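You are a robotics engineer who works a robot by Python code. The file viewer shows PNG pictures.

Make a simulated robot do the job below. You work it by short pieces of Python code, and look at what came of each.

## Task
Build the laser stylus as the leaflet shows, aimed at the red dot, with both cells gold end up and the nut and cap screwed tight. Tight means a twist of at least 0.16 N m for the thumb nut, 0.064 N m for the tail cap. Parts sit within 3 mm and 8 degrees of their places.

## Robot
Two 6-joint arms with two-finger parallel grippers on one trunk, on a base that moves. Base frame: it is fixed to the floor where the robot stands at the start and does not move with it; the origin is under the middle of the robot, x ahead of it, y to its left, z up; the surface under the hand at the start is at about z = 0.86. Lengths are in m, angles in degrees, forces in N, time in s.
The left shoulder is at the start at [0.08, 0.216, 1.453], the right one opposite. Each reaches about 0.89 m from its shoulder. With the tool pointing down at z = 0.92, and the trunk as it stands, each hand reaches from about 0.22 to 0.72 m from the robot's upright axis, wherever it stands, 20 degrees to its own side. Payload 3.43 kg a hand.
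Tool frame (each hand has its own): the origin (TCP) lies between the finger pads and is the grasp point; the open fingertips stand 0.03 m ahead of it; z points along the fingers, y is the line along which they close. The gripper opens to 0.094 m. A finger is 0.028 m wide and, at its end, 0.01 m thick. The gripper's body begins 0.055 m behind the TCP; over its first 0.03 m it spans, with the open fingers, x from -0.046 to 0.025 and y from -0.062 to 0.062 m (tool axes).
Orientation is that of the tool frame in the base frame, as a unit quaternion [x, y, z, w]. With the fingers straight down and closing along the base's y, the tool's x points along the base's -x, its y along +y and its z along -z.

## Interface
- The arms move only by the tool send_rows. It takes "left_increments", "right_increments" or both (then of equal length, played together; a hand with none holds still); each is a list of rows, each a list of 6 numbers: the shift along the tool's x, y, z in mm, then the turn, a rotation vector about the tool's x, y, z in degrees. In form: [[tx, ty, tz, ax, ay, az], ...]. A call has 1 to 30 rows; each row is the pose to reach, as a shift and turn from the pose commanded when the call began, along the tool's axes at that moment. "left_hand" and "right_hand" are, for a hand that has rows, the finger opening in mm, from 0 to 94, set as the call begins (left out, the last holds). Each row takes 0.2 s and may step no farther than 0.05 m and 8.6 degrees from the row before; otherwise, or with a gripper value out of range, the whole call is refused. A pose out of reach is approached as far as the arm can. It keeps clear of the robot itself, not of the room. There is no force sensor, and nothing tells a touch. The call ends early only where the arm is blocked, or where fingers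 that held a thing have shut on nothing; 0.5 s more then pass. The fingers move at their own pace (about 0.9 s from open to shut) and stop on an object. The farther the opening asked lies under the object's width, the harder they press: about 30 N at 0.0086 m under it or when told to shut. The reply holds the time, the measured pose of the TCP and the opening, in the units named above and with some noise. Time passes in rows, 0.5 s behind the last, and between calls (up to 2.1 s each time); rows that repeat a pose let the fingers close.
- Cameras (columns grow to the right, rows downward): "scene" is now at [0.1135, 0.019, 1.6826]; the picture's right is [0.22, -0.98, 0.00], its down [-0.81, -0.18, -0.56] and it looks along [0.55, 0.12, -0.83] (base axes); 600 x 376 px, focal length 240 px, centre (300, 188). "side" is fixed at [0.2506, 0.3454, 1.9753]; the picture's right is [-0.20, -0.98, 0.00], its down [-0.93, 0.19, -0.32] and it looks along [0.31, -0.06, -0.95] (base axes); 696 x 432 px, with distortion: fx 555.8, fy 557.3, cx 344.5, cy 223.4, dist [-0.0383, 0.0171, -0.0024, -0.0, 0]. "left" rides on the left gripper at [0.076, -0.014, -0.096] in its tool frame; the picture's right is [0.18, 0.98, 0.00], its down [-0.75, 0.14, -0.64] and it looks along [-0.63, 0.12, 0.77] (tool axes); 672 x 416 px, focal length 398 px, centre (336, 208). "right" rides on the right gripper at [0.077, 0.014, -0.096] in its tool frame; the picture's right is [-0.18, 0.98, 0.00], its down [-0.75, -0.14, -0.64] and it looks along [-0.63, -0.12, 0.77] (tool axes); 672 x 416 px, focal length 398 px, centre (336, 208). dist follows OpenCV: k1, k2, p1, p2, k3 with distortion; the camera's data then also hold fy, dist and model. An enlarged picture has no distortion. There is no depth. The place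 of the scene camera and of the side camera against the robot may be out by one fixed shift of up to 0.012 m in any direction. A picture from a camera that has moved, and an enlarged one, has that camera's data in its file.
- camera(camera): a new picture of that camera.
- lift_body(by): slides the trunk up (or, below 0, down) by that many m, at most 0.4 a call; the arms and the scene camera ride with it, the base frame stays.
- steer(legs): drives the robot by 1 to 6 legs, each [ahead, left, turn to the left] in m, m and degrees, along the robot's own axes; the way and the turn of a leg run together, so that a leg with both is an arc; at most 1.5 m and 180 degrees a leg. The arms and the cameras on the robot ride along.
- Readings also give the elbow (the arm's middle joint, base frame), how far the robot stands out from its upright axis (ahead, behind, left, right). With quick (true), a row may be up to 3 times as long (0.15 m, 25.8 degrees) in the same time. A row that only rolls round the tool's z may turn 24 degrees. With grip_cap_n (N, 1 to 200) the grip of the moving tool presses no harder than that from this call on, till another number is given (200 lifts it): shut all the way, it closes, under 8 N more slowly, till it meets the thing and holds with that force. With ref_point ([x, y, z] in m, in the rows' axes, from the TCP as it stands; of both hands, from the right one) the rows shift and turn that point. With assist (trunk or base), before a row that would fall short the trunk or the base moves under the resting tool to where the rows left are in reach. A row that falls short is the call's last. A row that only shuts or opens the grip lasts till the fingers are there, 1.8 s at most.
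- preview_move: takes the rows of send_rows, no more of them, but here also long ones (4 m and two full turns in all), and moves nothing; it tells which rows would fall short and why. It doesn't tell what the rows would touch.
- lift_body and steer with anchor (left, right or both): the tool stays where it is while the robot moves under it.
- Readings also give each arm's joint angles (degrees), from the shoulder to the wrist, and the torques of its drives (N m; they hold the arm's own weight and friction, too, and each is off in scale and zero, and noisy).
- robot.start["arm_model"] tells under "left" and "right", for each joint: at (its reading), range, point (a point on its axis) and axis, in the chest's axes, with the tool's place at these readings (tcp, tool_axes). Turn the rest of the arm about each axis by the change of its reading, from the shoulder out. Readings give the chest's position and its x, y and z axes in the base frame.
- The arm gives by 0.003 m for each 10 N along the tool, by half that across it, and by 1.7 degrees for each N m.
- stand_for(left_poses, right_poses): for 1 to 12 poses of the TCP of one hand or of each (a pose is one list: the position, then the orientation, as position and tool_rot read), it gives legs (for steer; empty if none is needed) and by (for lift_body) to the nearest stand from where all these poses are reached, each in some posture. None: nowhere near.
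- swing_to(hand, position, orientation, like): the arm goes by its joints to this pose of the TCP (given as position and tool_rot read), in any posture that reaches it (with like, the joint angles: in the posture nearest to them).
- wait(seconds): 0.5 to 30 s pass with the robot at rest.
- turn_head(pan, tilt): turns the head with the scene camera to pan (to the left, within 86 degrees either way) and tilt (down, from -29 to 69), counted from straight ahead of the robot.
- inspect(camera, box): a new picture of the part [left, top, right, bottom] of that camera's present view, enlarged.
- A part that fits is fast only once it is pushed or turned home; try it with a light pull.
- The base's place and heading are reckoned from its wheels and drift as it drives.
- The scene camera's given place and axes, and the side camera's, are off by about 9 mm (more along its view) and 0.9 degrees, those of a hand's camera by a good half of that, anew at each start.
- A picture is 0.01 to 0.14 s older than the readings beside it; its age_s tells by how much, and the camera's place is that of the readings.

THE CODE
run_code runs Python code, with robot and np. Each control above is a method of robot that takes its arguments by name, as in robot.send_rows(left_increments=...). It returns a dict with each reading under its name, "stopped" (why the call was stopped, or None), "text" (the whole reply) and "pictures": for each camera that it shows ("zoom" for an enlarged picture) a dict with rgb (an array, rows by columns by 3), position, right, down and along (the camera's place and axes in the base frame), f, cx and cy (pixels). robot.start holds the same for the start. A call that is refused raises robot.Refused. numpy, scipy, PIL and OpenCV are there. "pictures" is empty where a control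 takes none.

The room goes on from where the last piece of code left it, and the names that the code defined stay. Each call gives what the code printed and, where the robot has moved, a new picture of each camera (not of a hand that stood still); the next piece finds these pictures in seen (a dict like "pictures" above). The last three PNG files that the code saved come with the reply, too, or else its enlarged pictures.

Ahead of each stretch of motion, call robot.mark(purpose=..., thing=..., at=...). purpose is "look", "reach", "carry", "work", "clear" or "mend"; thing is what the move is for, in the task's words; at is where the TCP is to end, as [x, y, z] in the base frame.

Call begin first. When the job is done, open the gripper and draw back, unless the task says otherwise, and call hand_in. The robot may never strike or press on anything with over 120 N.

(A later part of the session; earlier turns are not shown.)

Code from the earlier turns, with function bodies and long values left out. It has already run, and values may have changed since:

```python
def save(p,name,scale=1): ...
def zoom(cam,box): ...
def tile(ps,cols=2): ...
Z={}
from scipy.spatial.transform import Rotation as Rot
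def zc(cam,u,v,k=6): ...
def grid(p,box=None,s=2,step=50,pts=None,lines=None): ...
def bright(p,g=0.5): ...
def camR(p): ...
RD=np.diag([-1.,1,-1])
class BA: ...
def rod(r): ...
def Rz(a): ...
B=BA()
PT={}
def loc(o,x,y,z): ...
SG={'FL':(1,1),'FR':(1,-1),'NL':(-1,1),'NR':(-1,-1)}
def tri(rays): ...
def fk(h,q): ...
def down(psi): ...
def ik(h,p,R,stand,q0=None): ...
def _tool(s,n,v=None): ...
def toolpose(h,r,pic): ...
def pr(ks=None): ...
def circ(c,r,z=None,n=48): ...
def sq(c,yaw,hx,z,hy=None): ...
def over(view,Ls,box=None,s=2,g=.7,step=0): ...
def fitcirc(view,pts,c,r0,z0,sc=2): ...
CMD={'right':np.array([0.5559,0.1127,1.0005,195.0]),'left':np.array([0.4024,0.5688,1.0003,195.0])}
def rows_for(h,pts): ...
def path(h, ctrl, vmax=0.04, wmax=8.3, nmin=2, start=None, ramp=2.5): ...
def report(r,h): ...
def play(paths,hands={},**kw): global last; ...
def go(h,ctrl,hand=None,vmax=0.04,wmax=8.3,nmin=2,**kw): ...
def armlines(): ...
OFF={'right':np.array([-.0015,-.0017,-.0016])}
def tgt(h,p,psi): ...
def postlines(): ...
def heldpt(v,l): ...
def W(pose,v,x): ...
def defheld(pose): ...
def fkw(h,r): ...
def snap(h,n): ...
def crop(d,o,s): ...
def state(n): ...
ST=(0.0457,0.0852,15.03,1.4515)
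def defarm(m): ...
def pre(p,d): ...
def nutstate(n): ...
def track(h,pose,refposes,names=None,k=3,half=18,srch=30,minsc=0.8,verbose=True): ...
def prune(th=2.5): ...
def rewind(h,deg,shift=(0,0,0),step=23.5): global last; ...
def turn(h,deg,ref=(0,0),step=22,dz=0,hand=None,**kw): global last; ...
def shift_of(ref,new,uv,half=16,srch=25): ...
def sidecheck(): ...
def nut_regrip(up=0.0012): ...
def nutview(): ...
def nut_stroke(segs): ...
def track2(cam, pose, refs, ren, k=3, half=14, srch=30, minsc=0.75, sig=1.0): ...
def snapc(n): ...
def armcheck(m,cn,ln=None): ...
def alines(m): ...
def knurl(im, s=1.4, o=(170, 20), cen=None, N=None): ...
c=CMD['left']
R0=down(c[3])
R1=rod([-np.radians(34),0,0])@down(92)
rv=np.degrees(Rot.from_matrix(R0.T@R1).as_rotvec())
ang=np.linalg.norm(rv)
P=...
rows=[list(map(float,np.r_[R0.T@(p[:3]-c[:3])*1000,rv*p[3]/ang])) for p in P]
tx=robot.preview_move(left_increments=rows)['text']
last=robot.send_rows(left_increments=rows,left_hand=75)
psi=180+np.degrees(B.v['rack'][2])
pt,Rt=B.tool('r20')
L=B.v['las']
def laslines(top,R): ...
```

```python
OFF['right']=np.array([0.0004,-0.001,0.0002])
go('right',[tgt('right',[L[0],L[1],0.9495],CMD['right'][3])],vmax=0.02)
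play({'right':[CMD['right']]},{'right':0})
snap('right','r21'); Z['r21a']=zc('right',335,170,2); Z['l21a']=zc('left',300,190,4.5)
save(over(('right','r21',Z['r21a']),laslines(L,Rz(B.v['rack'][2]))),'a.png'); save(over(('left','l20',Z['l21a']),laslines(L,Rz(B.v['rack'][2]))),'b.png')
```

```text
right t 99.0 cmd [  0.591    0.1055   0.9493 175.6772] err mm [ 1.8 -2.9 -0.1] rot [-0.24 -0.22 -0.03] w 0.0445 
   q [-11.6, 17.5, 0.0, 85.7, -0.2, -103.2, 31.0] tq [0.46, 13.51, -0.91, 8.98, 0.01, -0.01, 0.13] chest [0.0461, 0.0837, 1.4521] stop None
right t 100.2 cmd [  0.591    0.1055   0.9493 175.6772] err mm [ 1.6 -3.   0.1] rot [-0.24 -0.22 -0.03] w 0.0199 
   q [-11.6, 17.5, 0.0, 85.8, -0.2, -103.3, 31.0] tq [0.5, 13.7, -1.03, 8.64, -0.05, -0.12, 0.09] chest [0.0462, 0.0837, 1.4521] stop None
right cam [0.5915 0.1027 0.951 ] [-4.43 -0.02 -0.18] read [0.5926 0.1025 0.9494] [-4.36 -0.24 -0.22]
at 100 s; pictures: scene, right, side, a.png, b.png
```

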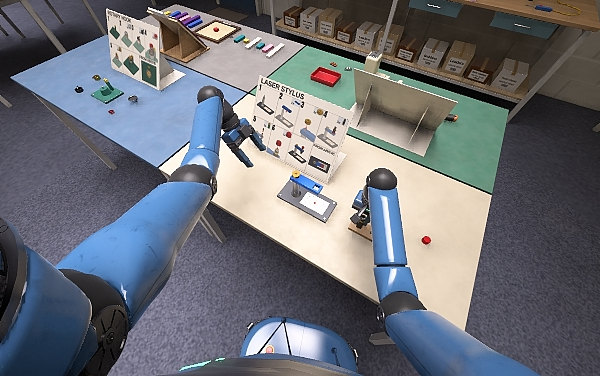

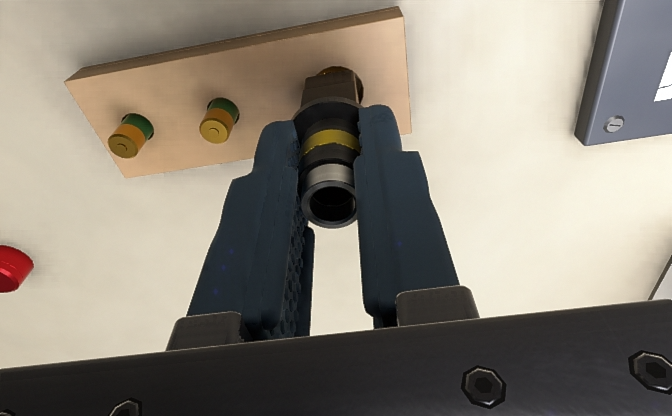

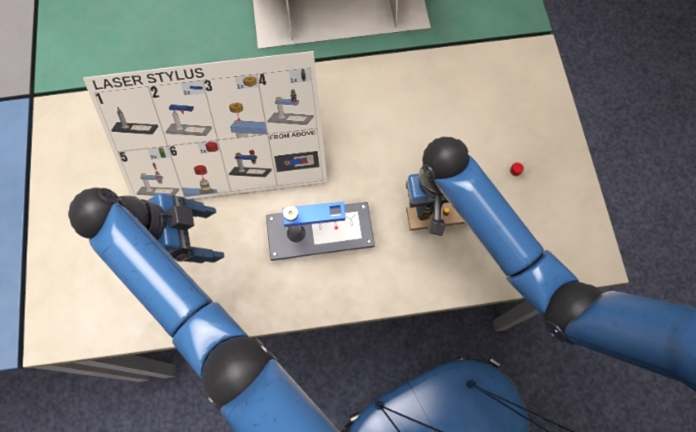

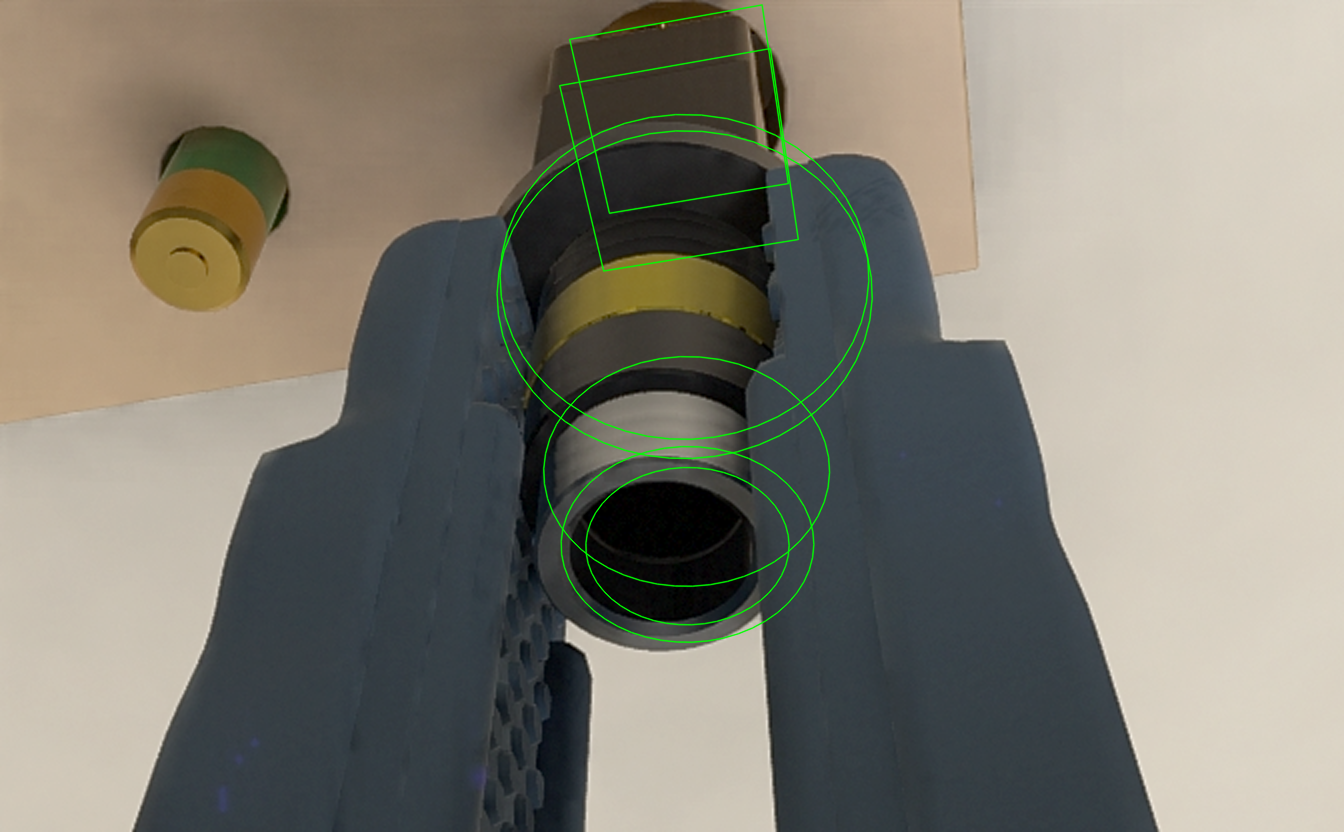

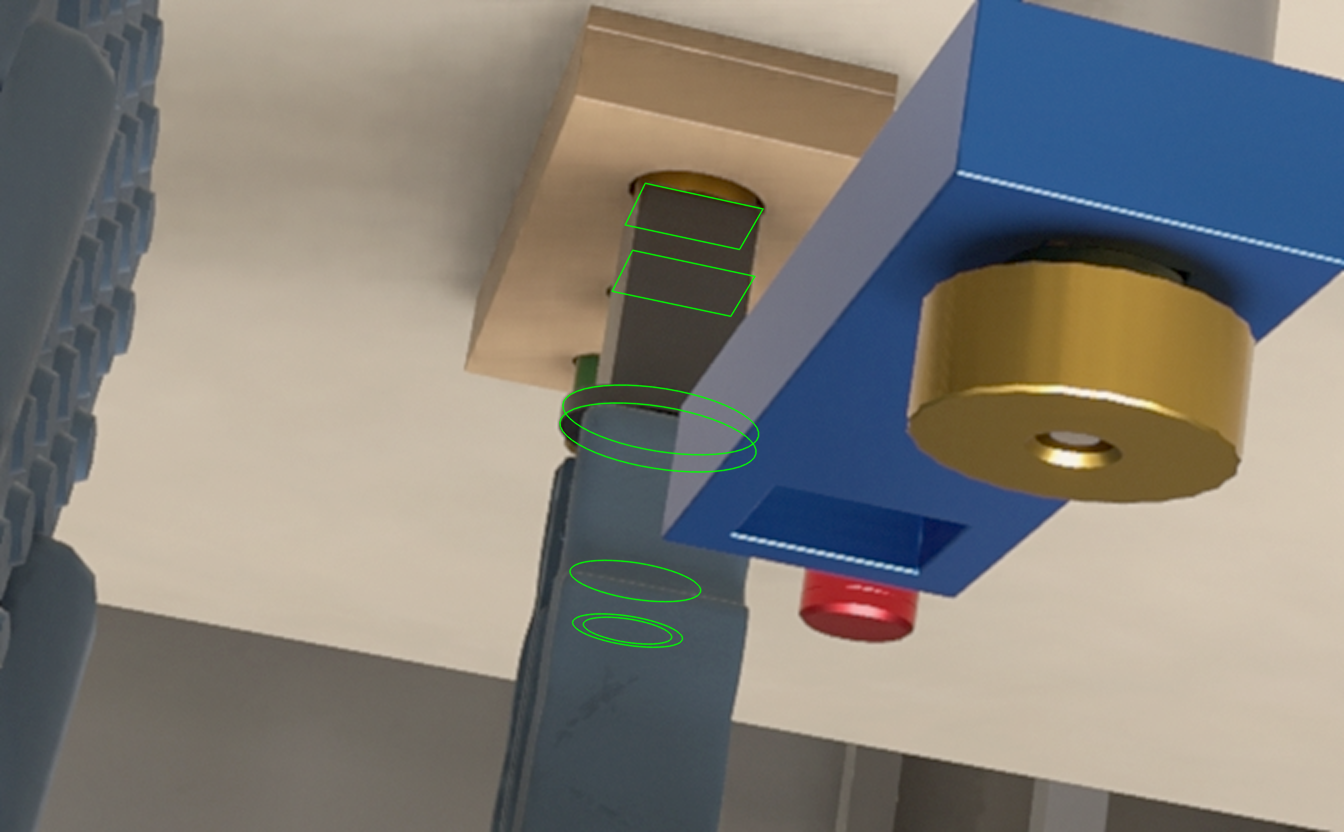

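```python
hb=B.X('m4big'); psi=180+np.degrees(B.v['base'][2]+B.v['m4'][5]); OFF['right']=np.array([0.0012,-0.001,0]); T=tgt('right',[hb[0],hb[1],1.080],psi); c=CMD['right']
P=[c+[0,0,dz,0] for dz in (0.003,0.009,0.019)]
P+=path('right',[c+[0,0,0.05,0],[0.635,0.18,1.058,psi],[0.615,0.275,1.092,psi],T],start=P[-1],vmax=0.035)
for x in P: print(x,ik('right',x[:3],down(x[3]),ST,last['right_joint angles'])[0])
tx=robot.preview_move(right_increments=rows_for('right',P))['text']; print(tx); assert 'every row' in tx
robot.mark(purpose='carry',thing='laser body into the arm',at=[float(hb[0]),float(hb[1]),1.021])
play({'right':P})
snap('right','r22'); snapc('c22'); Z['r22a']=zc('right',335,130,2); Z['l22a']=zc('left',325,215,4.5); Z['c22']=zc('scene',305,188); Z['s22']=zc('side',315,222)
save(grid(bright(Z['r22a'],.6)),'a.png'); save(grid(bright(Z['l22a'],.7)),'b.png'); save(tile([Z['c22'],Z['s22']]),'c.png')
```

```text
[  0.591    0.1055   0.9523 175.6772] [ -11.7   17.6    0.    86.2    0.  -103.8   31.1]
[  0.591    0.1055   0.9583 175.6772] [ -11.7   17.7    0.    87.1    0.  -104.8   31.1]
[  0.591    0.1055   0.9683 175.6772] [ -11.7   17.9    0.    88.6    0.  -106.5   31.1]
[  0.592    0.1071   0.9814 175.6466] [ -11.8   18.6    0.    90.     0.  -108.6   31.2]
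[  0.5987   0.1184   1.0043 175.4414] [ -12.7   21.2    0.    90.3    0.  -111.5   32.3]
[  0.6113   0.1398   1.0263 175.053 ] [ -14.2   25.5    0.    87.7    0.  -113.1   34.2]
[  0.623    0.1649   1.0444 174.6665] [ -16.    29.9    0.    83.7    0.  -113.6   36.4]
[  0.628    0.1934   1.0605 174.4158] [ -18.3   33.8    0.    79.9    0.  -113.8   38.9]
[  0.6257   0.2237   1.0736 174.3219] [ -21.1   37.     0.    76.7    0.  -113.7   41.8]
[  0.6183   0.2547   1.0829 174.3208] [ -24.1   39.7    0.    73.5    0.  -113.2   44.8]
[  0.609    0.2794   1.0844 174.3208] [ -26.5   41.4    0.    70.7    0.  -112.1   47.3]
[  0.6024   0.2898   1.08   174.3208] [ -27.8   41.5    0.    69.6    0.  -111.2   48.5]
every row is in reach
right t 103.2 cmd [  0.6024   0.2898   1.08   174.3208] err mm [-0.2 -0.2  0. ] rot [ 0.02  0.34 -0.17] w 0.0198 
   q [-27.8, 41.5, 0.0, 69.5, 0.1, -111.2, 48.6] tq [1.03, 19.84, -1.14, 8.99, 0.16, -0.07, 0.05] chest [0.0463, 0.0836, 1.4521] stop None
right cam [0.6017 0.2888 1.0801] [-5.9   0.19 -0.04] read [0.6022 0.2896 1.08  ] [-5.84  0.34 -0.02]
at 103 s; pictures: scene, right, side, a.png, b.png, c.png
```

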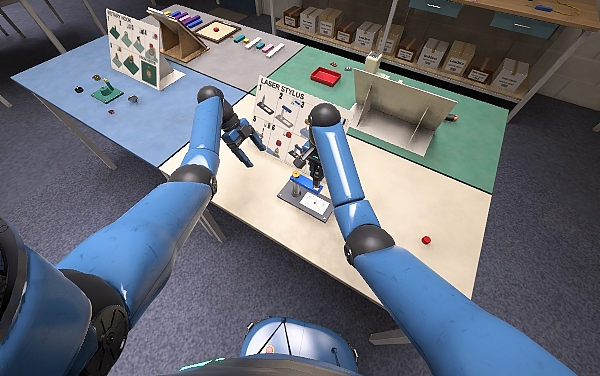

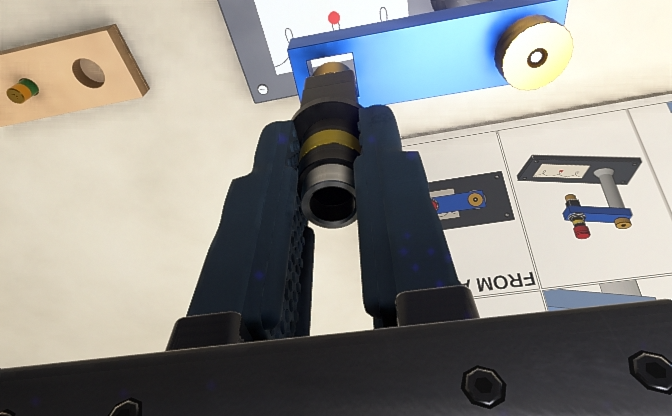

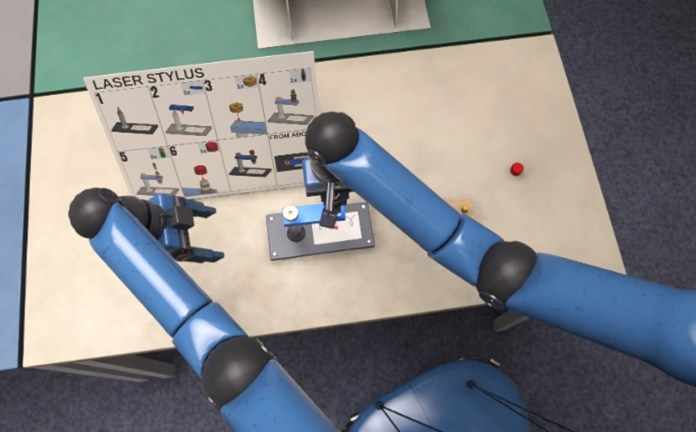

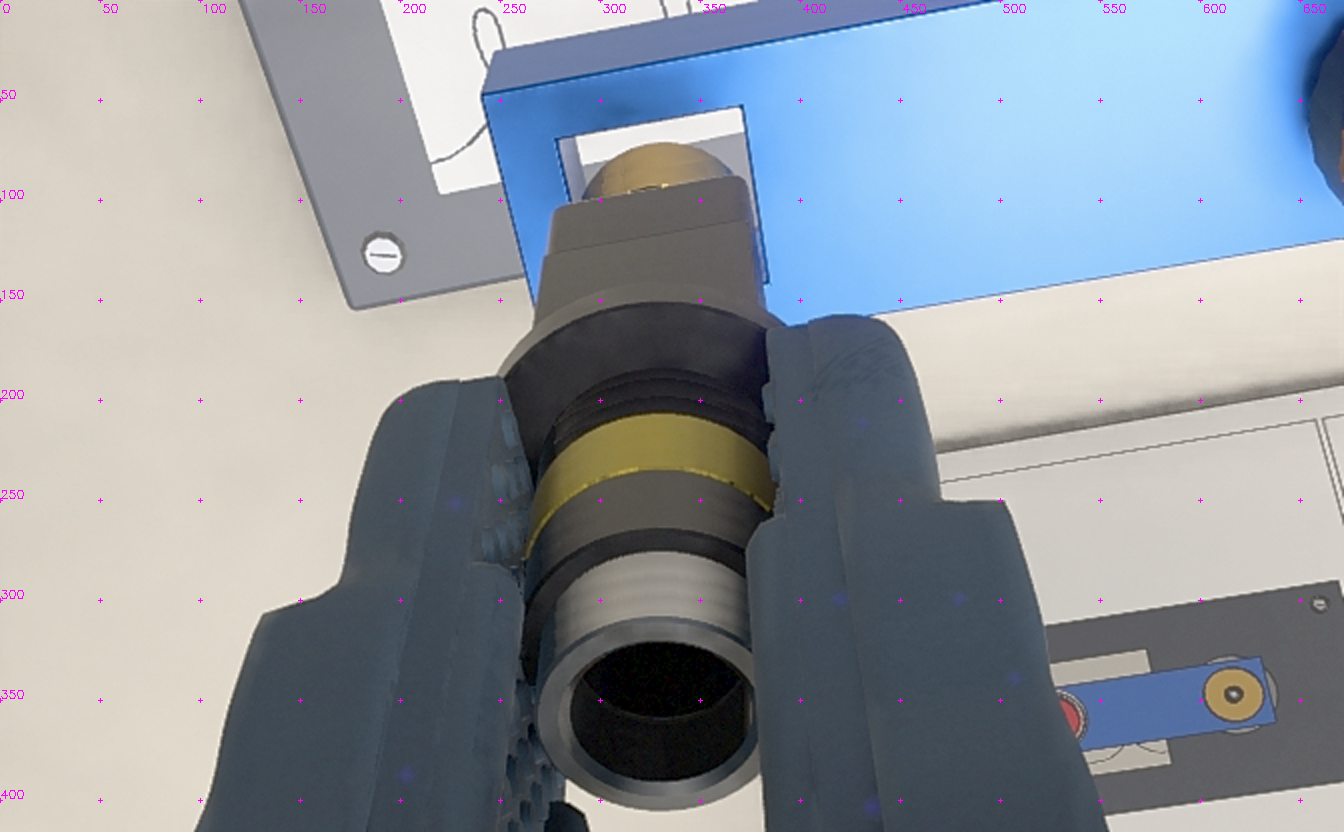

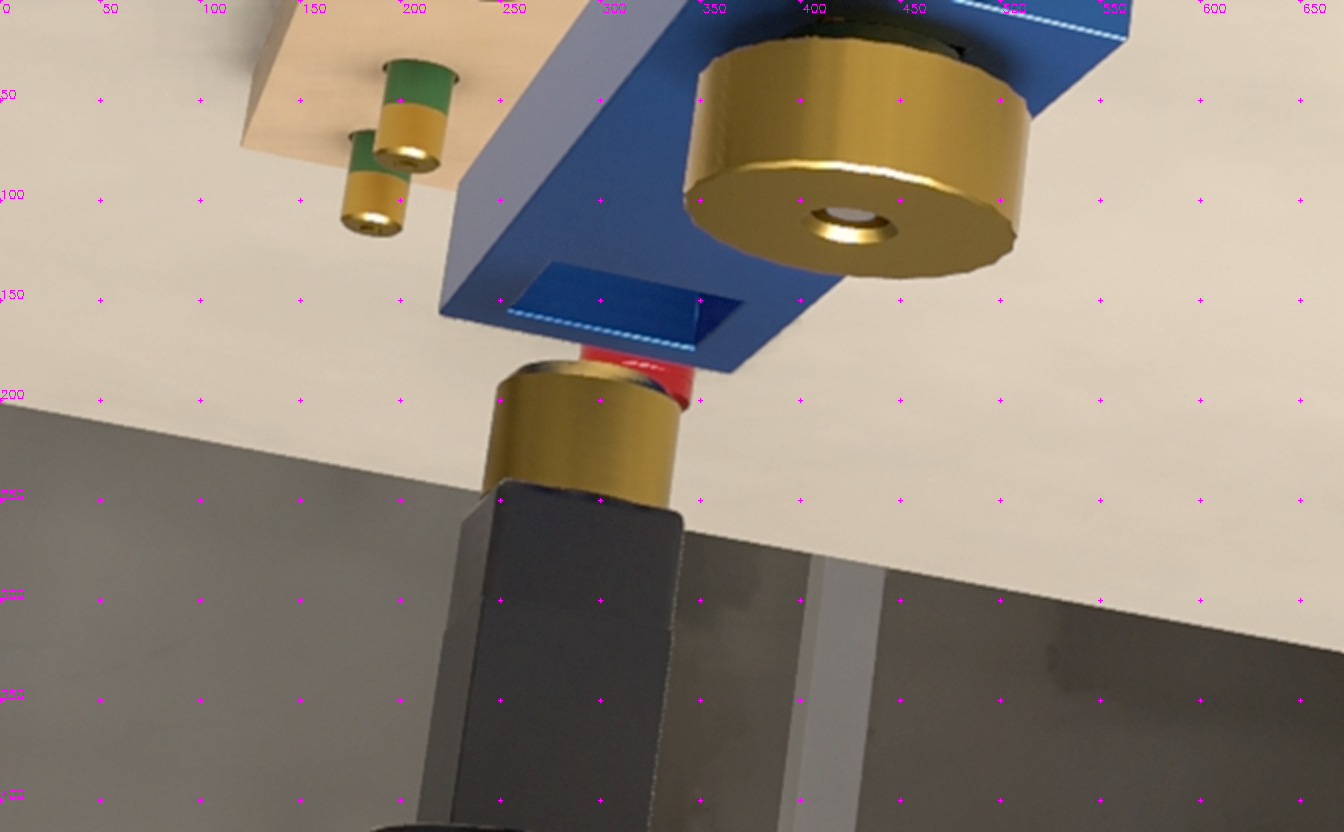

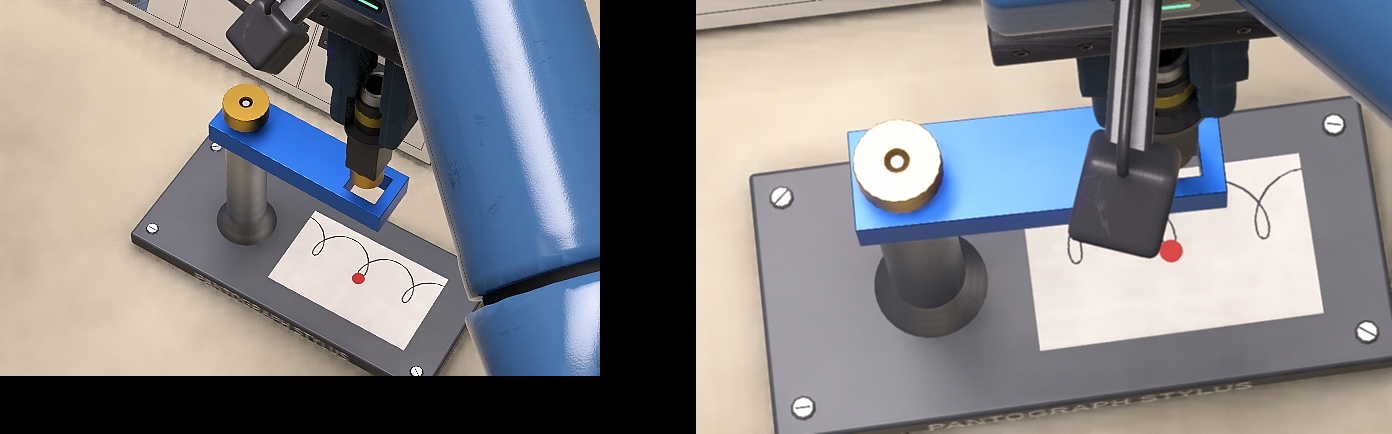

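```python
B.par('lsh',[.0097,-.0708,.010,-.059],0.001); B.par('hl',[0.001,0,0.001,0,0,0],np.array([.003,.003,.003,.03,.03,.05])); B.par('lr',[0,0,0],0.01)
LL={'top':lambda v:np.zeros(3)}
for k,(a,b) in SG.items():
    LL['lb'+k]=lambda v,a=a,b=b:np.array([a*v['lsh'][0],b*v['lsh'][0],v['lsh'][1]]); LL['lm'+k]=lambda v,a=a,b=b:np.array([a*v['lsh'][2],b*v['lsh'][2],v['lsh'][3]])
LL['lbC']=lambda v:np.array([0,0,v['lsh'][1]]); LL['flC']=lambda v:np.array([0,0,-.0353])
def hlpt(v,l): return v['hl'][:3]+RD@rod(v['hl'][3:])@l
for k,f in LL.items():
    PT['hl'+k]=lambda v,f=f:hlpt(v,f(v)); PT['rk'+k]=lambda v,f=f:v['las']+rod(v['lr'])@Rz(v['rack'][2])@f(v)
def deflas(pose):
    for k,f in LL.items(): PT[pose+k]=lambda v,f=f:W(pose,v,hlpt(v,f(v)))
deflas('r22')
def snapl(n): B.addpose(n,*B.tool('l20'),sp=0.0006)
snapl('l22')
B.add(('right','r20',Z['r20a']),pre('rk',dict(lbNR=(594,97),lbNL=(802,60),lmNR=(587,141),lmNL=(808,100))),2,1)
B.add(('right','r1',Z['r1_las']),pre('rk',dict(lbNR=(580,58),lbNL=(816,91),lmNR=(570,120),lmNL=(819,156))),2,1)
B.add(('right','tool',Z['r22a']),pre('hl',dict(lbNR=(554,208),lbNL=(745,175),lmNR=(544,257),lmNL=(753,220),top=(661,722))),2,1)
B.add(('right','r22',Z['r22a']),{**pre('m4',dict(atFL=(482,94),abFL=(495,51),bhFL=(555,138),bhFR=(744,103),bhNR=(771,284))),**dict(papFR=(439,194),scrFR=(383,256))},2,.7)
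B.add(('left','l22',Z['l22a']),{**pre('m4',dict(bhFR=(554,262),bhNR=(747,301),bhFL=(507,311),bhNL=(695,350),atFL=(439,314),atNL=(731,374),atNR=(1130,41))),**pre('r22',dict(lbNL=(501,478),lbFL=(685,514),lbNR=(462,515),lmNL=(483,594),lmFL=(672,630),lmNR=(445,627)))},2,1)
LK=['papNL','papNR','dot','scrFL','m4atFR','m4abFR','m4abNR']
track2('left','l22',['l20'],{k:k for k in LK},k=4,half=12,srch=15)
B.solve(); pr(['hl','lsh','lr','m4'])
def lasstate(n):
    pt,Rt=B.tool(n); d=B.X(n+'lbC')-B.X('m4big'); Ra=rod(B.v['m4'][3:])@Rz(B.v['base'][2])
    e=np.degrees(Rot.from_matrix(Rt@RD@rod(B.v['hl'][3:])@Ra.T).as_rotvec())
    print('square bottom - hole',d*1000,'flange',(B.X(n+'flC')-B.X('m4big'))*1000,'rot',e,'off',(pt-CMD['right'][:3])*1000); return d,e
d,e=lasstate('r22')
```

```text
left {'scrFL': (0.99, [0.2, -0.1]), 'dot': (0.99, [-0.4, 0.1]), 'papNR': (0.99, [-0.5, 0.2]), 'papNL': (0.99, [-0.5, 0.3]), 'm4atFR': (0.95, [-1.6, 0.2]), 'm4abNR': (1.0, [-0.1, 0.2]), 'm4abFR': (1.0, [-1.0, 0.0])}
cost 141.52644881685967 n 1142 340
  left l22 m4bhFR [-2.237 -1.606]
hl [ 0.0003 -0.0001  0.001   0.0071  0.002   0.0047] [0.0004 0.0002 0.0006 0.003  0.0055 0.0074]
lsh [ 0.0097 -0.0711  0.0099 -0.0591] [0.0001 0.0004 0.0001 0.0004]
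lr [-0.0002 -0.0015  0.0002] [0.0022 0.0038 0.0056]
m4 [ 0.612   0.3735  0.9694  0.013  -0.0013 -0.0237] [0.0001 0.0001 0.0003 0.0011 0.0026 0.0009]
square bottom - hole [-2.3322  0.74   23.7298] flange [-2.1676  0.4676 59.5555] rot [-0.3087  0.3427  0.1055] off [-0.463  -0.6861 -0.1975]
at 103 s; pictures: 353_zoom.png, 354_zoom.png, 355_zoom.png
```

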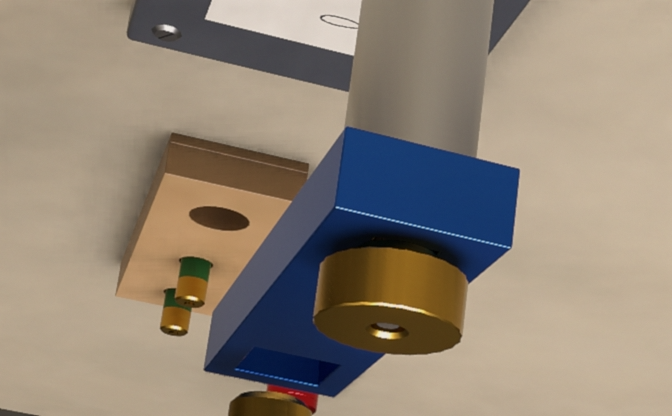

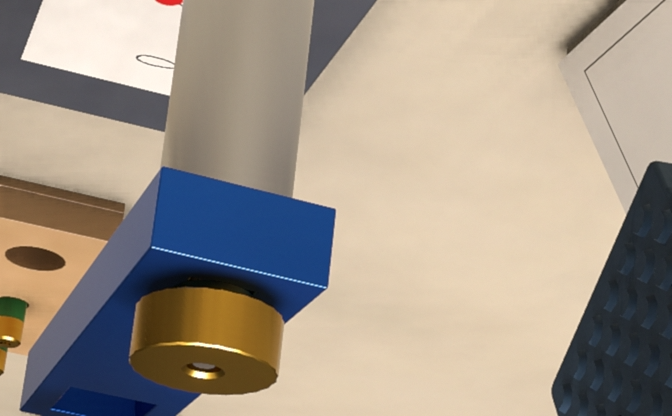

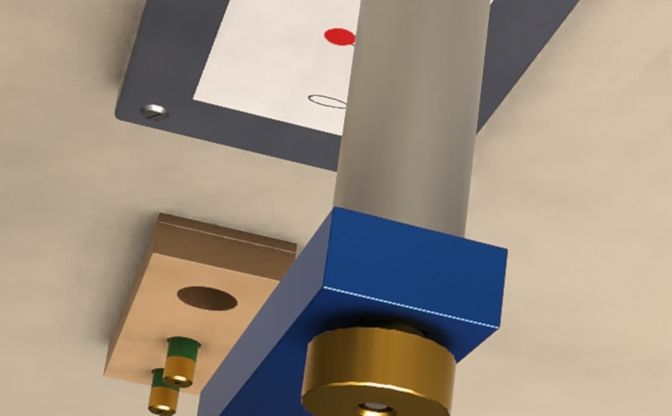

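```python
c=CMD['right']
go('right',[c+np.r_[-d[:2],-0.002,0],c+np.r_[-d[:2],-0.0065,0]],vmax=0.004)
def lasmeas(i):
    snap('right',f'r{i}'); snapl(f'l{i}'); deflas(f'r{i}')
    track2('right',f'r{i}',['r22'],{k:k for k in ['m4atFL','m4bhFL','m4bhFR','papFR','scrFR']},k=2,half=8,srch=20,sig=.8)
    track2('left',f'l{i}',['l20','l22'],{**{k:k for k in ['papNL','papNR','scrFL','m4abFR','m4abNR','m4atFL']},**{'r22'+k:f'r{i}'+k for k in ['lbNL','lbFL','lmNL','lmFL']}},k=4.5,half=10,srch=15)
    B.solve(); prune(); o=lasstate(f'r{i}'); pt,Rt=B.tool(f'r{i}'); Ls=laslines(B.X(f'r{i}top'),Rt@RD@rod(B.v['hl'][3:]))[3:]+alines('m4')
    save(tile([over(('right',f'r{i}',zc('right',335,90,3.5)),Ls,s=1),over(('left',f'l{i}',zc('left',325,215,4.5)),Ls,s=1)]),'a.png'); return o
d,e=lasmeas(23)
```

```text
right t 104.2 cmd [  0.6047   0.2891   1.0735 174.3208] err mm [ 0.8  0.6 -0.9] rot [-0.1   0.35 -0.17] w 0.0198 
   q [-27.5, 41.6, 0.0, 68.1, 0.1, -109.9, 48.3] tq [0.89, 20.93, -1.32, 8.59, 0.08, 0.05, 0.02] chest [0.0461, 0.0839, 1.4521] stop None
right cam [0.6057 0.2893 1.0733] [-5.75  0.3  -0.03] read [0.6055 0.2897 1.0726] [-5.85  0.34 -0.13]
right {'scrFR': (0.95, [3.0, -0.8]), 'papFR': (0.99, [2.9, -1.2]), 'm4bhFR': (0.98, [5.8, -0.9]), 'm4bhFL': (0.92, [5.9, -0.6]), 'm4atFL': (0.99, [6.1, -0.9])}
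left {'m4abFR': (0.99, [-1.0, 0.5]), 'm4abNR': (0.99, [-0.4, 0.8]), 'papNL': (0.99, [-0.5, 1.0]), 'papNR': (0.98, [-0.4, 0.5]), 'scrFL': (0.99, [-0.9, -1.3]), 'r23lmFL': (0.92, [-4.0, 2.8]), 'r23lbFL': (0.95, [-3.9, 2.0]), 'r23lbNL': (0.96, [-3.7, 1.4]), 'm4atFL': (0.99, [-0.3, 0.0])}
cost 148.83718369722433 n 1182 352
  left l20 m4bhFR [-0.9693 -1.5659]
  left l22 m4bhFR [-2.1697 -1.635 ]
cost 144.7610018836384 n 1180 352
  left l20 m4bhFR [-0.9971 -1.6165]
square bottom - hole [ 0.8665 -0.1233 17.0608] flange [ 1.0621 -0.3222 52.9551] rot [-0.4386  0.4462  0.2583] off [ 0.5935 -0.5703 -0.431 ]
at 104 s; pictures: scene, right, side, a.png
```

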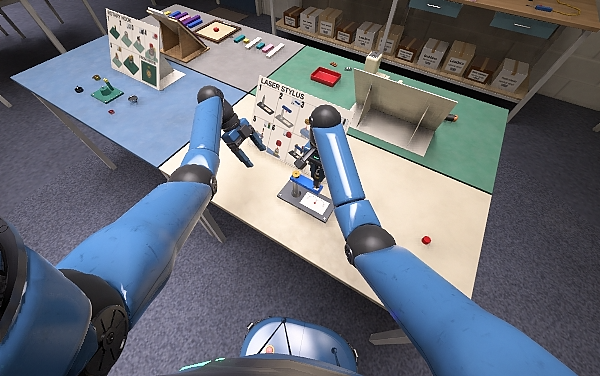

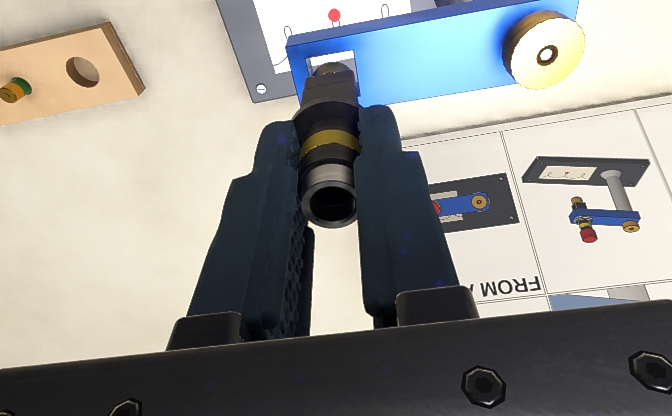

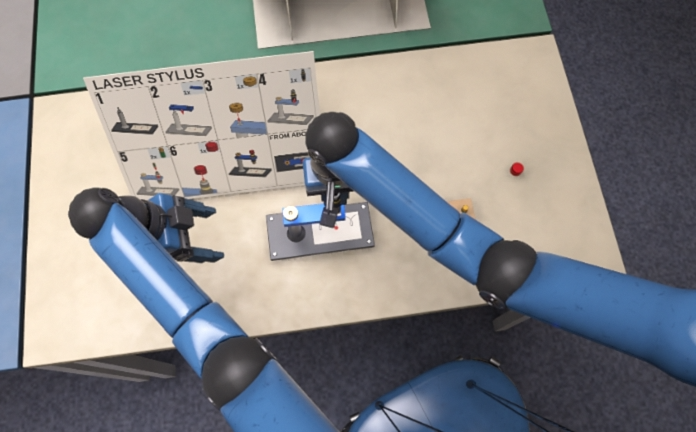

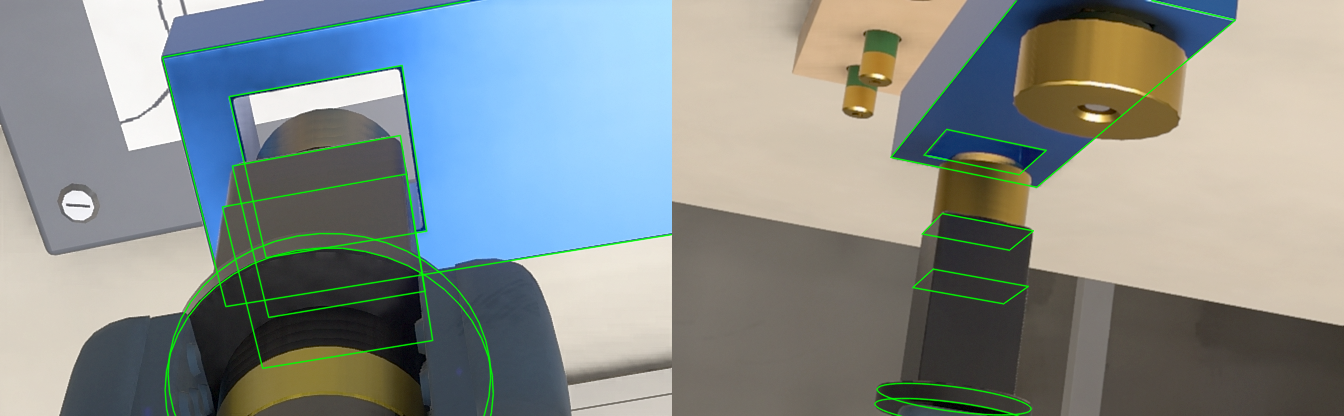

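```python
c=CMD['right']
go('right',[c+np.r_[-0.85*d[:2],-0.001,-0.1],c+np.r_[-0.85*d[:2],-0.003,-0.2],c+np.r_[-0.85*d[:2],-0.0195,-0.2]],vmax=0.003)
d,e=lasmeas(24)
```

```text
right t 106.1 cmd [  0.604    0.2892   1.054  174.1208] err mm [0.4 1.  0. ] rot [-0.1   0.35  0.03] w 0.0198 
   q [-27.6, 40.6, 0.0, 66.4, 0.1, -107.2, 48.4] tq [0.16, 20.28, -0.88, 9.04, 0.01, 0.0, 0.12] chest [0.0463, 0.0838, 1.4521] stop None
right cam [0.6047 0.2888 1.0545] [-5.73  0.25 -0.07] read [0.6044 0.2902 1.054 ] [-5.85  0.34 -0.13]
right {'scrFR': (0.89, [2.5, 0.8]), 'papFR': (0.99, [2.2, 0.1]), 'm4atFL': (0.97, [5.5, 0.9])}
left {'m4abFR': (0.99, [-1.5, 0.6]), 'm4abNR': (0.99, [-0.7, 0.8]), 'papNL': (0.99, [-0.6, 1.0]), 'papNR': (0.99, [-0.6, 0.7]), 'scrFL': (0.99, [-0.9, -0.4]), 'r24lmFL': (0.85, [-2.6, 2.4]), 'r24lmNL': (0.97, [-4.1, 12.8]), 'm4atFL': (0.99, [-0.5, 0.4])}
cost 178.72785462628198 n 1214 364
  left l20 m4bhFR [-0.9472 -1.6159]
  left l24 r24lmFL [-1.1826  3.7939]
  left l24 r24lmNL [ 0.0608 -5.5641]
cost 148.4834623773396 n 1210 364
  left l20 m4bhFR [-0.9863 -1.6328]
square bottom - hole [-0.327   0.0596 -1.731 ] flange [-0.122  -0.1402 34.1604] rot [-0.4441  0.4646  0.2495] off [ 0.1899 -0.4124  0.2745]
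at 106 s; pictures: scene, right, side, a.png
```

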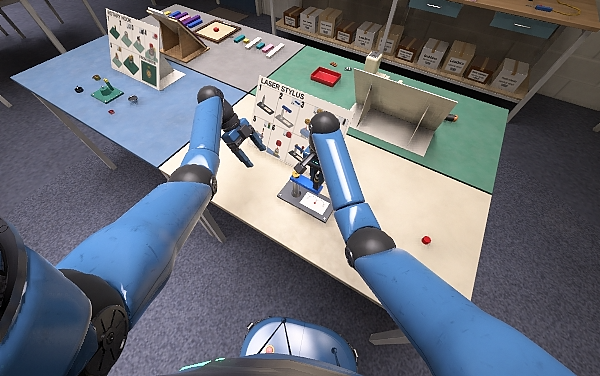

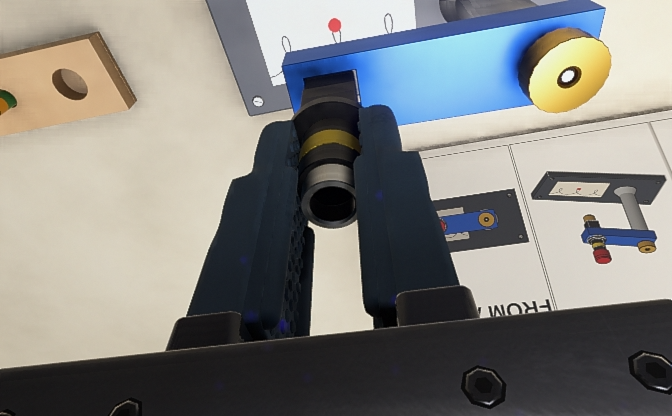

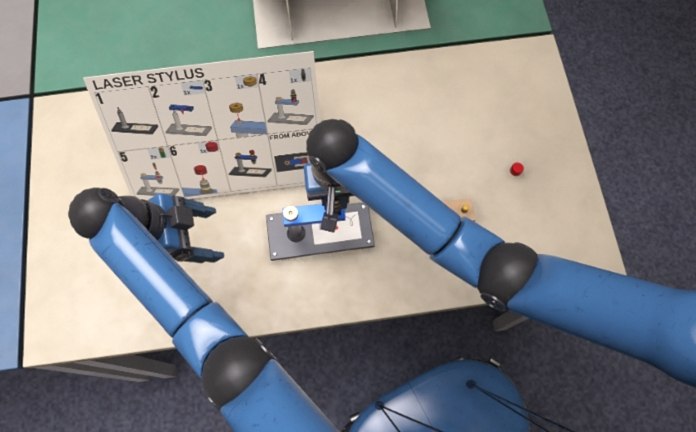

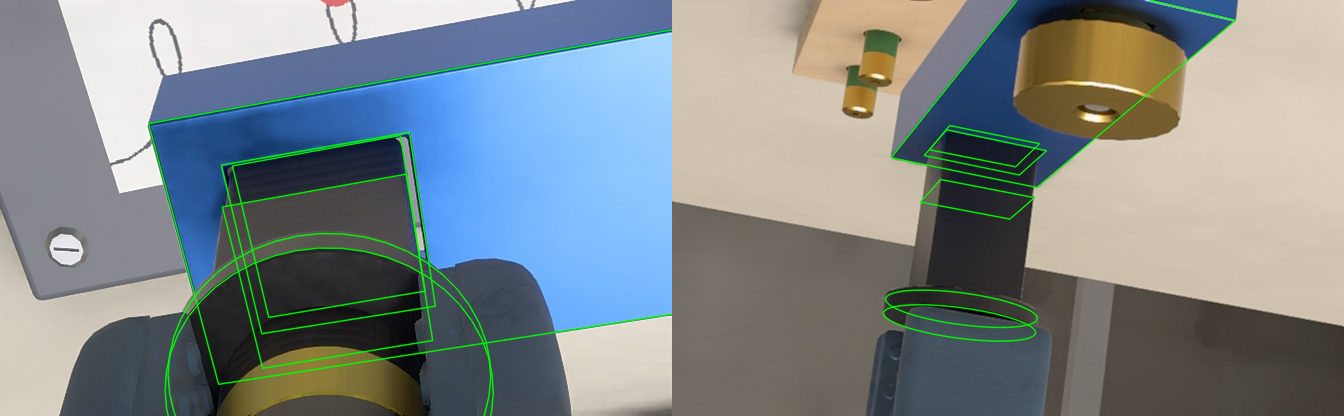

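```python
c=CMD['right']
go('right',[c+[0.0002,0,-0.014,-0.1]],vmax=0.004)
if last['right_position'][2]-CMD['right'][2]<0.0018 and last['right_joint torques'][3]>7:
    go('right',[c+[0.0003,0.0001,-0.0348,-0.1]],vmax=0.004)
snap('right','r25'); Z['l25']=zc('left',325,200,4.5); Z['c25']=zc('scene',305,188); Z['r25']=zc('right',335,110,3)
save(tile([bright(Z['l25'],.7),bright(Z['r25'],.7),Z['c25']]),'a.png')
```

```text
right t 107.7 cmd [  0.6042   0.2892   1.04   174.0208] err mm [ 0.7  1.4 -0.1] rot [-0.09  0.46  0.13] w 0.0198 
   q [-27.6, 40.4, 0.0, 64.4, 0.1, -105.0, 48.4] tq [0.44, 20.84, -1.14, 8.8, 0.04, 0.01, 0.11] chest [0.0461, 0.0838, 1.4521] stop None
right t 109.4 cmd [  0.6043   0.2893   1.0192 174.0208] err mm [-0.1 -0.2  1.4] rot [0.13 0.22 0.13] w 0.0198 
   q [-27.5, 39.9, 0.0, 61.6, 0.2, -101.5, 48.3] tq [0.55, 17.17, -1.19, 6.97, 0.04, 0.2, 0.19] chest [0.0446, 0.0845, 1.452] stop None
right cam [0.6048 0.2888 1.0213] [-5.66  0.14  0.11] read [0.6042 0.2891 1.0206] [-5.84  0.23  0.1 ]
at 109 s; pictures: scene, right, side, a.png
```

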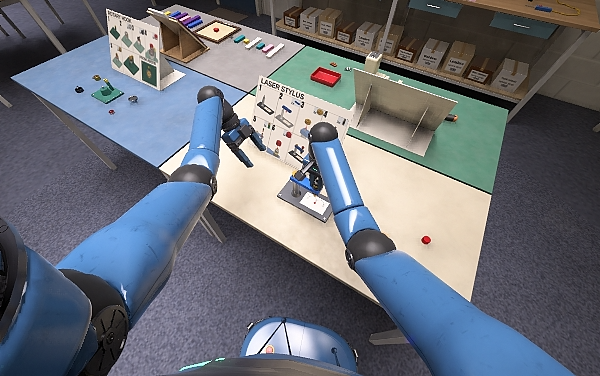

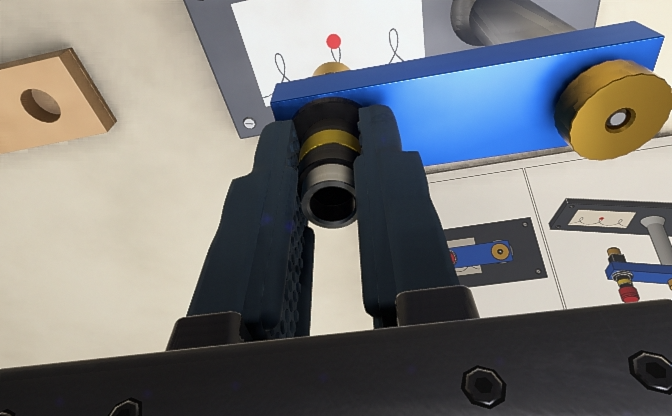

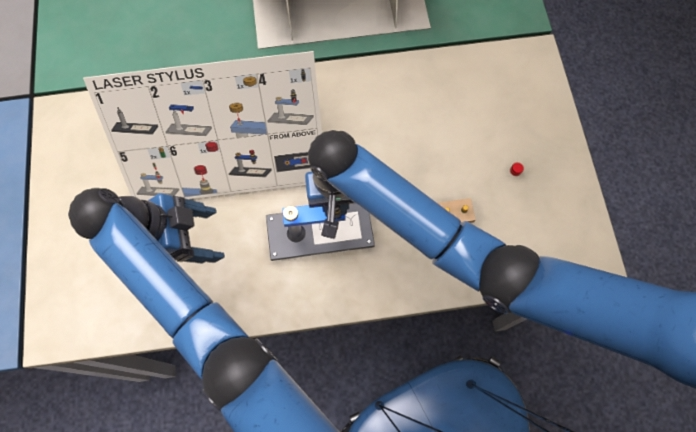

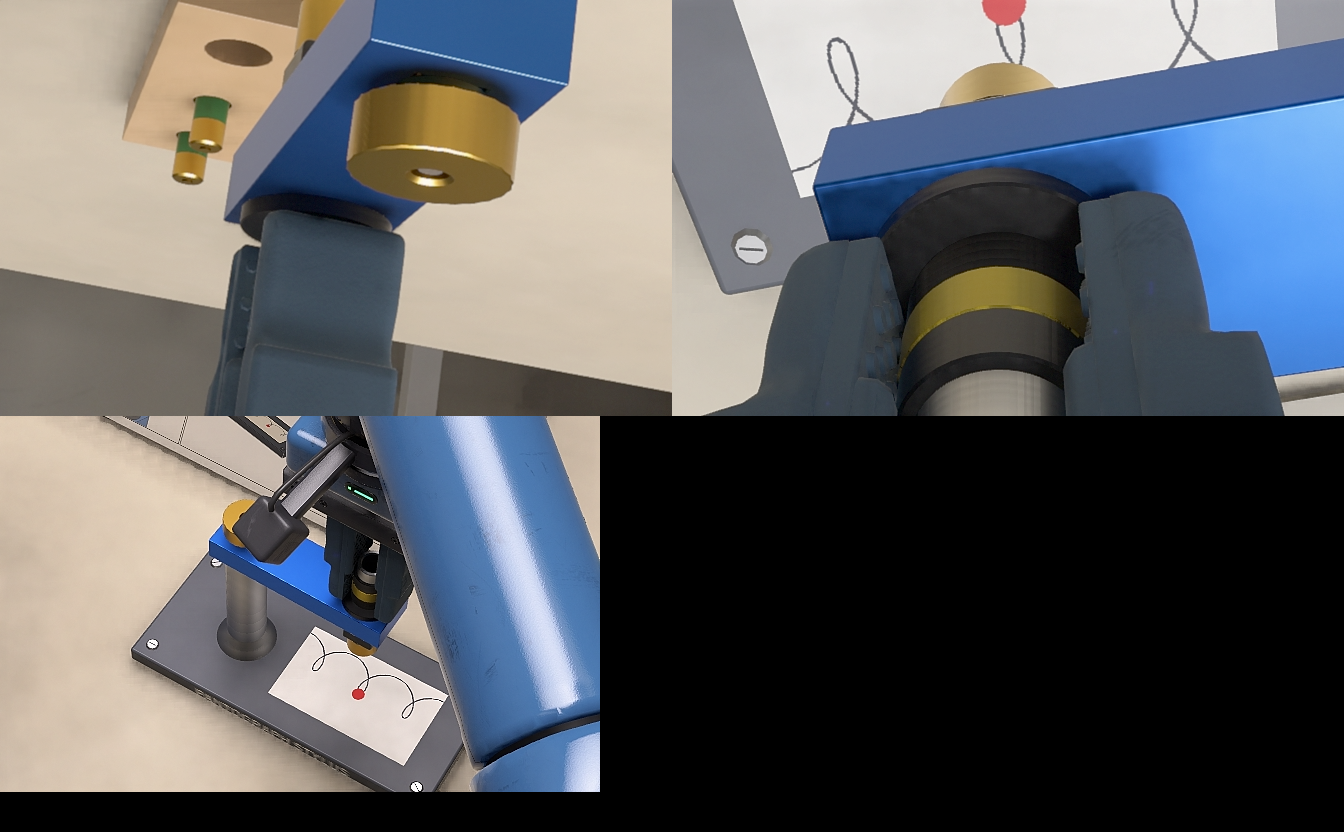

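```python
snapl('l25'); deflas('r25')
track2('right','r25',['r22'],{k:k for k in ['m4atFL','papFR','scrFR']},k=2,half=8,srch=20,sig=.8)
track2('left','l25',['l20'],{k:k for k in ['papNL','papNR','scrFL','m4abFR','m4abNR','m4atFL']},k=4.5,half=8,srch=15)
B.solve(); prune(); lasstate('r25')
pt,Rt=B.tool('r25'); Ls=laslines(B.X('r25top'),Rt@RD@rod(B.v['hl'][3:]))[3:5]
z=zc('left',322,207,6); fc=B.X('r25flC'); z24=[o for o in B.obs if o[0][1]=='l24' and o[1]=='m4atFL'][0][0]
save(tile([over(('left','l25',z),[circ(fc,.016,B.X('m4big')[2])]+alines('m4')[:1],box=[150,100,500,300],s=3,g=.5),grid(bright(z,.5),box=[150,100,500,300],s=3,step=0)],1),'a.png')
```

```text
right {'scrFR': (0.89, [1.3, 0.7]), 'papFR': (0.99, [0.7, 0.2]), 'm4atFL': (0.96, [2.1, -0.5])}
left {'scrFL': (0.99, [3.0, -6.1]), 'papNR': (0.99, [2.2, -1.4]), 'papNL': (0.99, [3.0, -1.8]), 'm4abNR': (0.99, [4.0, -2.5]), 'm4abFR': (0.99, [3.3, -1.9])}
cost 153.07638147419203 n 1238 376
  left l20 m4bhFR [-0.989  -1.6357]
square bottom - hole [  0.0821   0.1704 -35.0127] flange [ 0.2247 -0.1663  0.8882] rot [-0.2315  0.3593  0.2703] off [ 0.1739 -0.6436  1.7833]
at 109 s; pictures: a.png
```

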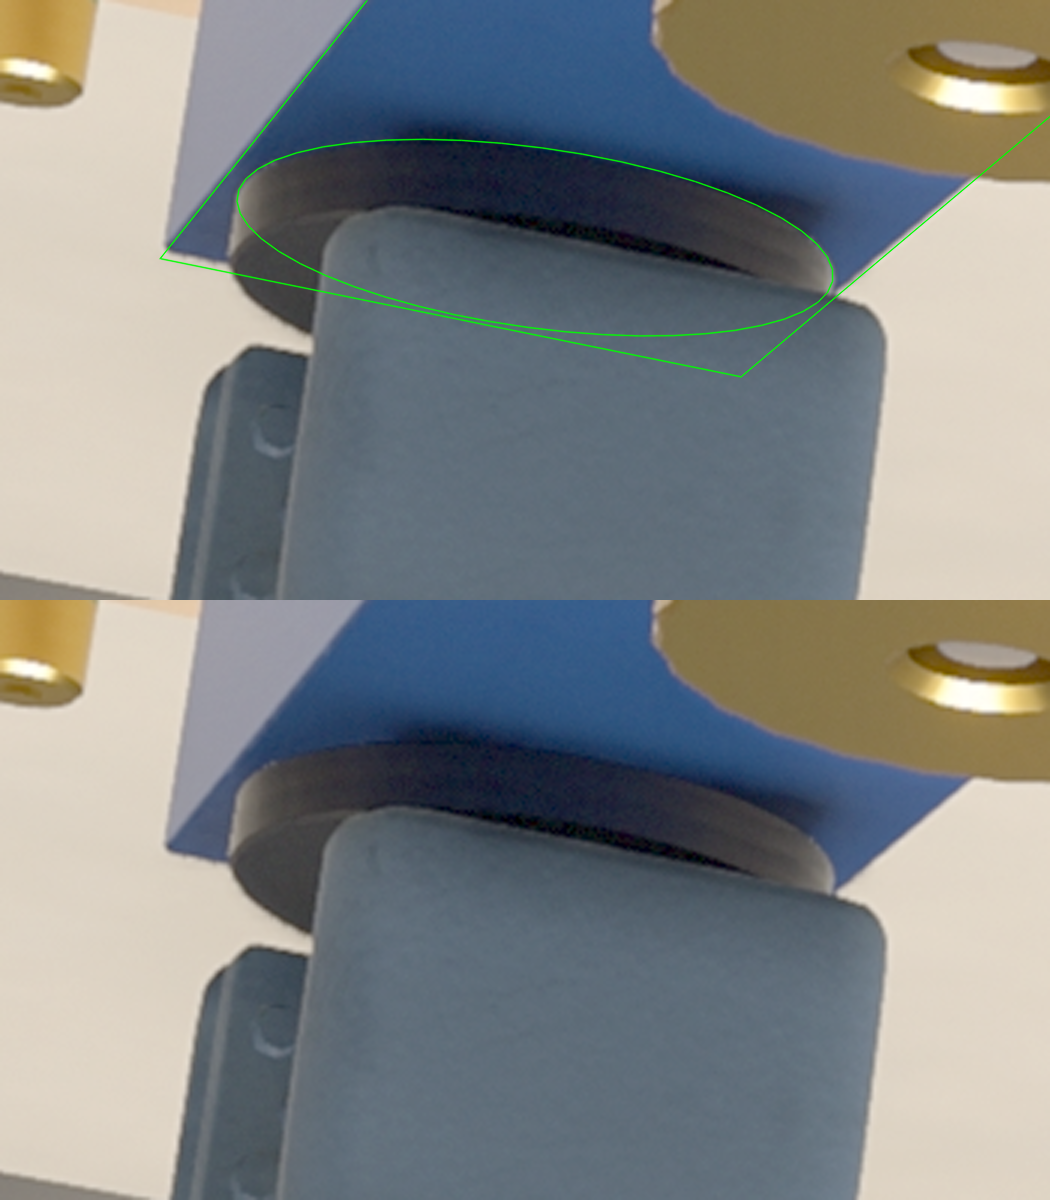

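```python
robot.mark(purpose='clear',thing='laser body in the arm',at=[0.604,0.289,1.06])
play({'right':[CMD['right']]},{'right':33})
C1=B.v['c1']; c=CMD['right']; psi=c[3]; OFF['right']=np.array([0.0008,-0.0012,0.0002])
T=tgt('right',[C1[0],C1[1]-0.001,0.932],psi)
P=[c+[0,0,dz,0] for dz in (0.008,0.024,0.04)]
P+=path('right',[c+[0,-0.005,0.052,0],[0.61,0.17,1.04,psi],T+[0,0.003,0.035,0],T],start=P[-1])
tx=robot.preview_move(right_increments=rows_for('right',P))['text']; print(np.array(P),tx); assert 'every row' in tx
robot.mark(purpose='reach',thing='first cell',at=[float(C1[0]),float(C1[1]),0.913])
play({'right':P})
snap('right','r26'); snapl('l26'); snapc('c26')
Z['r26a']=zoom('right',[170,30,490,230]); Z['l26']=zc('left',320,210,4.5); Z['c26']=zc('scene',305,188); Z['s26']=zc('side',315,222)
save(grid(Z['r26a']),'a.png'); save(grid(bright(Z['l26'],.7)),'b.png'); save(tile([grid(Z['c26'],box=[100,50,500,300],s=3),grid(Z['s26'],box=[130,50,560,250],s=3)],1),'c.png')
```

```text
right t 110.3 cmd [  0.6043   0.2893   1.0192 174.0208] err mm [ 1.2 -0.  -1.6] rot [0.02 0.34 0.25] w 0.0326 
   q [-27.5, 39.8, 0.0, 61.4, 0.2, -101.3, 48.3] tq [0.27, 20.21, -1.02, 8.7, 0.08, -0.04, 0.19] chest [0.0472, 0.0844, 1.4518] stop None
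[[  0.6043   0.2893   1.0272 174.0208]
 [  0.6043   0.2893   1.0432 174.0208]
 [  0.6043   0.2893   1.0592 174.0208]
 [  0.6048   0.2755   1.0644 174.0208]
 [  0.6063   0.2449   1.0601 174.0208]
 [  0.6077   0.2075   1.0496 174.0208]
 [  0.6065   0.1715   1.0353 174.0208]
 [  0.6028   0.1371   1.0176 174.0208]
 [  0.5968   0.1047   0.9972 174.0208]
 [  0.591    0.0755   0.9723 174.0208]
 [  0.5879   0.0584   0.9468 174.0208]
 [  0.5873   0.0547   0.9318 174.0208]] every row is in reach
right t 113.1 cmd [  0.5873   0.0547   0.9318 174.0208] err mm [ 2.5  3.3 -1.2] rot [0.13 0.34 0.25] w 0.0326 
   q [-6.3, 14.0, 0.0, 87.4, 0.2, -101.5, 27.0] tq [0.81, 12.32, -0.91, 8.77, -0.02, -0.06, 0.09] chest [0.0467, 0.084, 1.4519] stop None
right cam [0.5906 0.0582 0.9315] [-5.72  0.28  0.11] read [0.5898 0.058  0.9306] [-5.73  0.35  0.1 ]
at 113 s; pictures: scene, right, side, a.png, b.png, c.png
```

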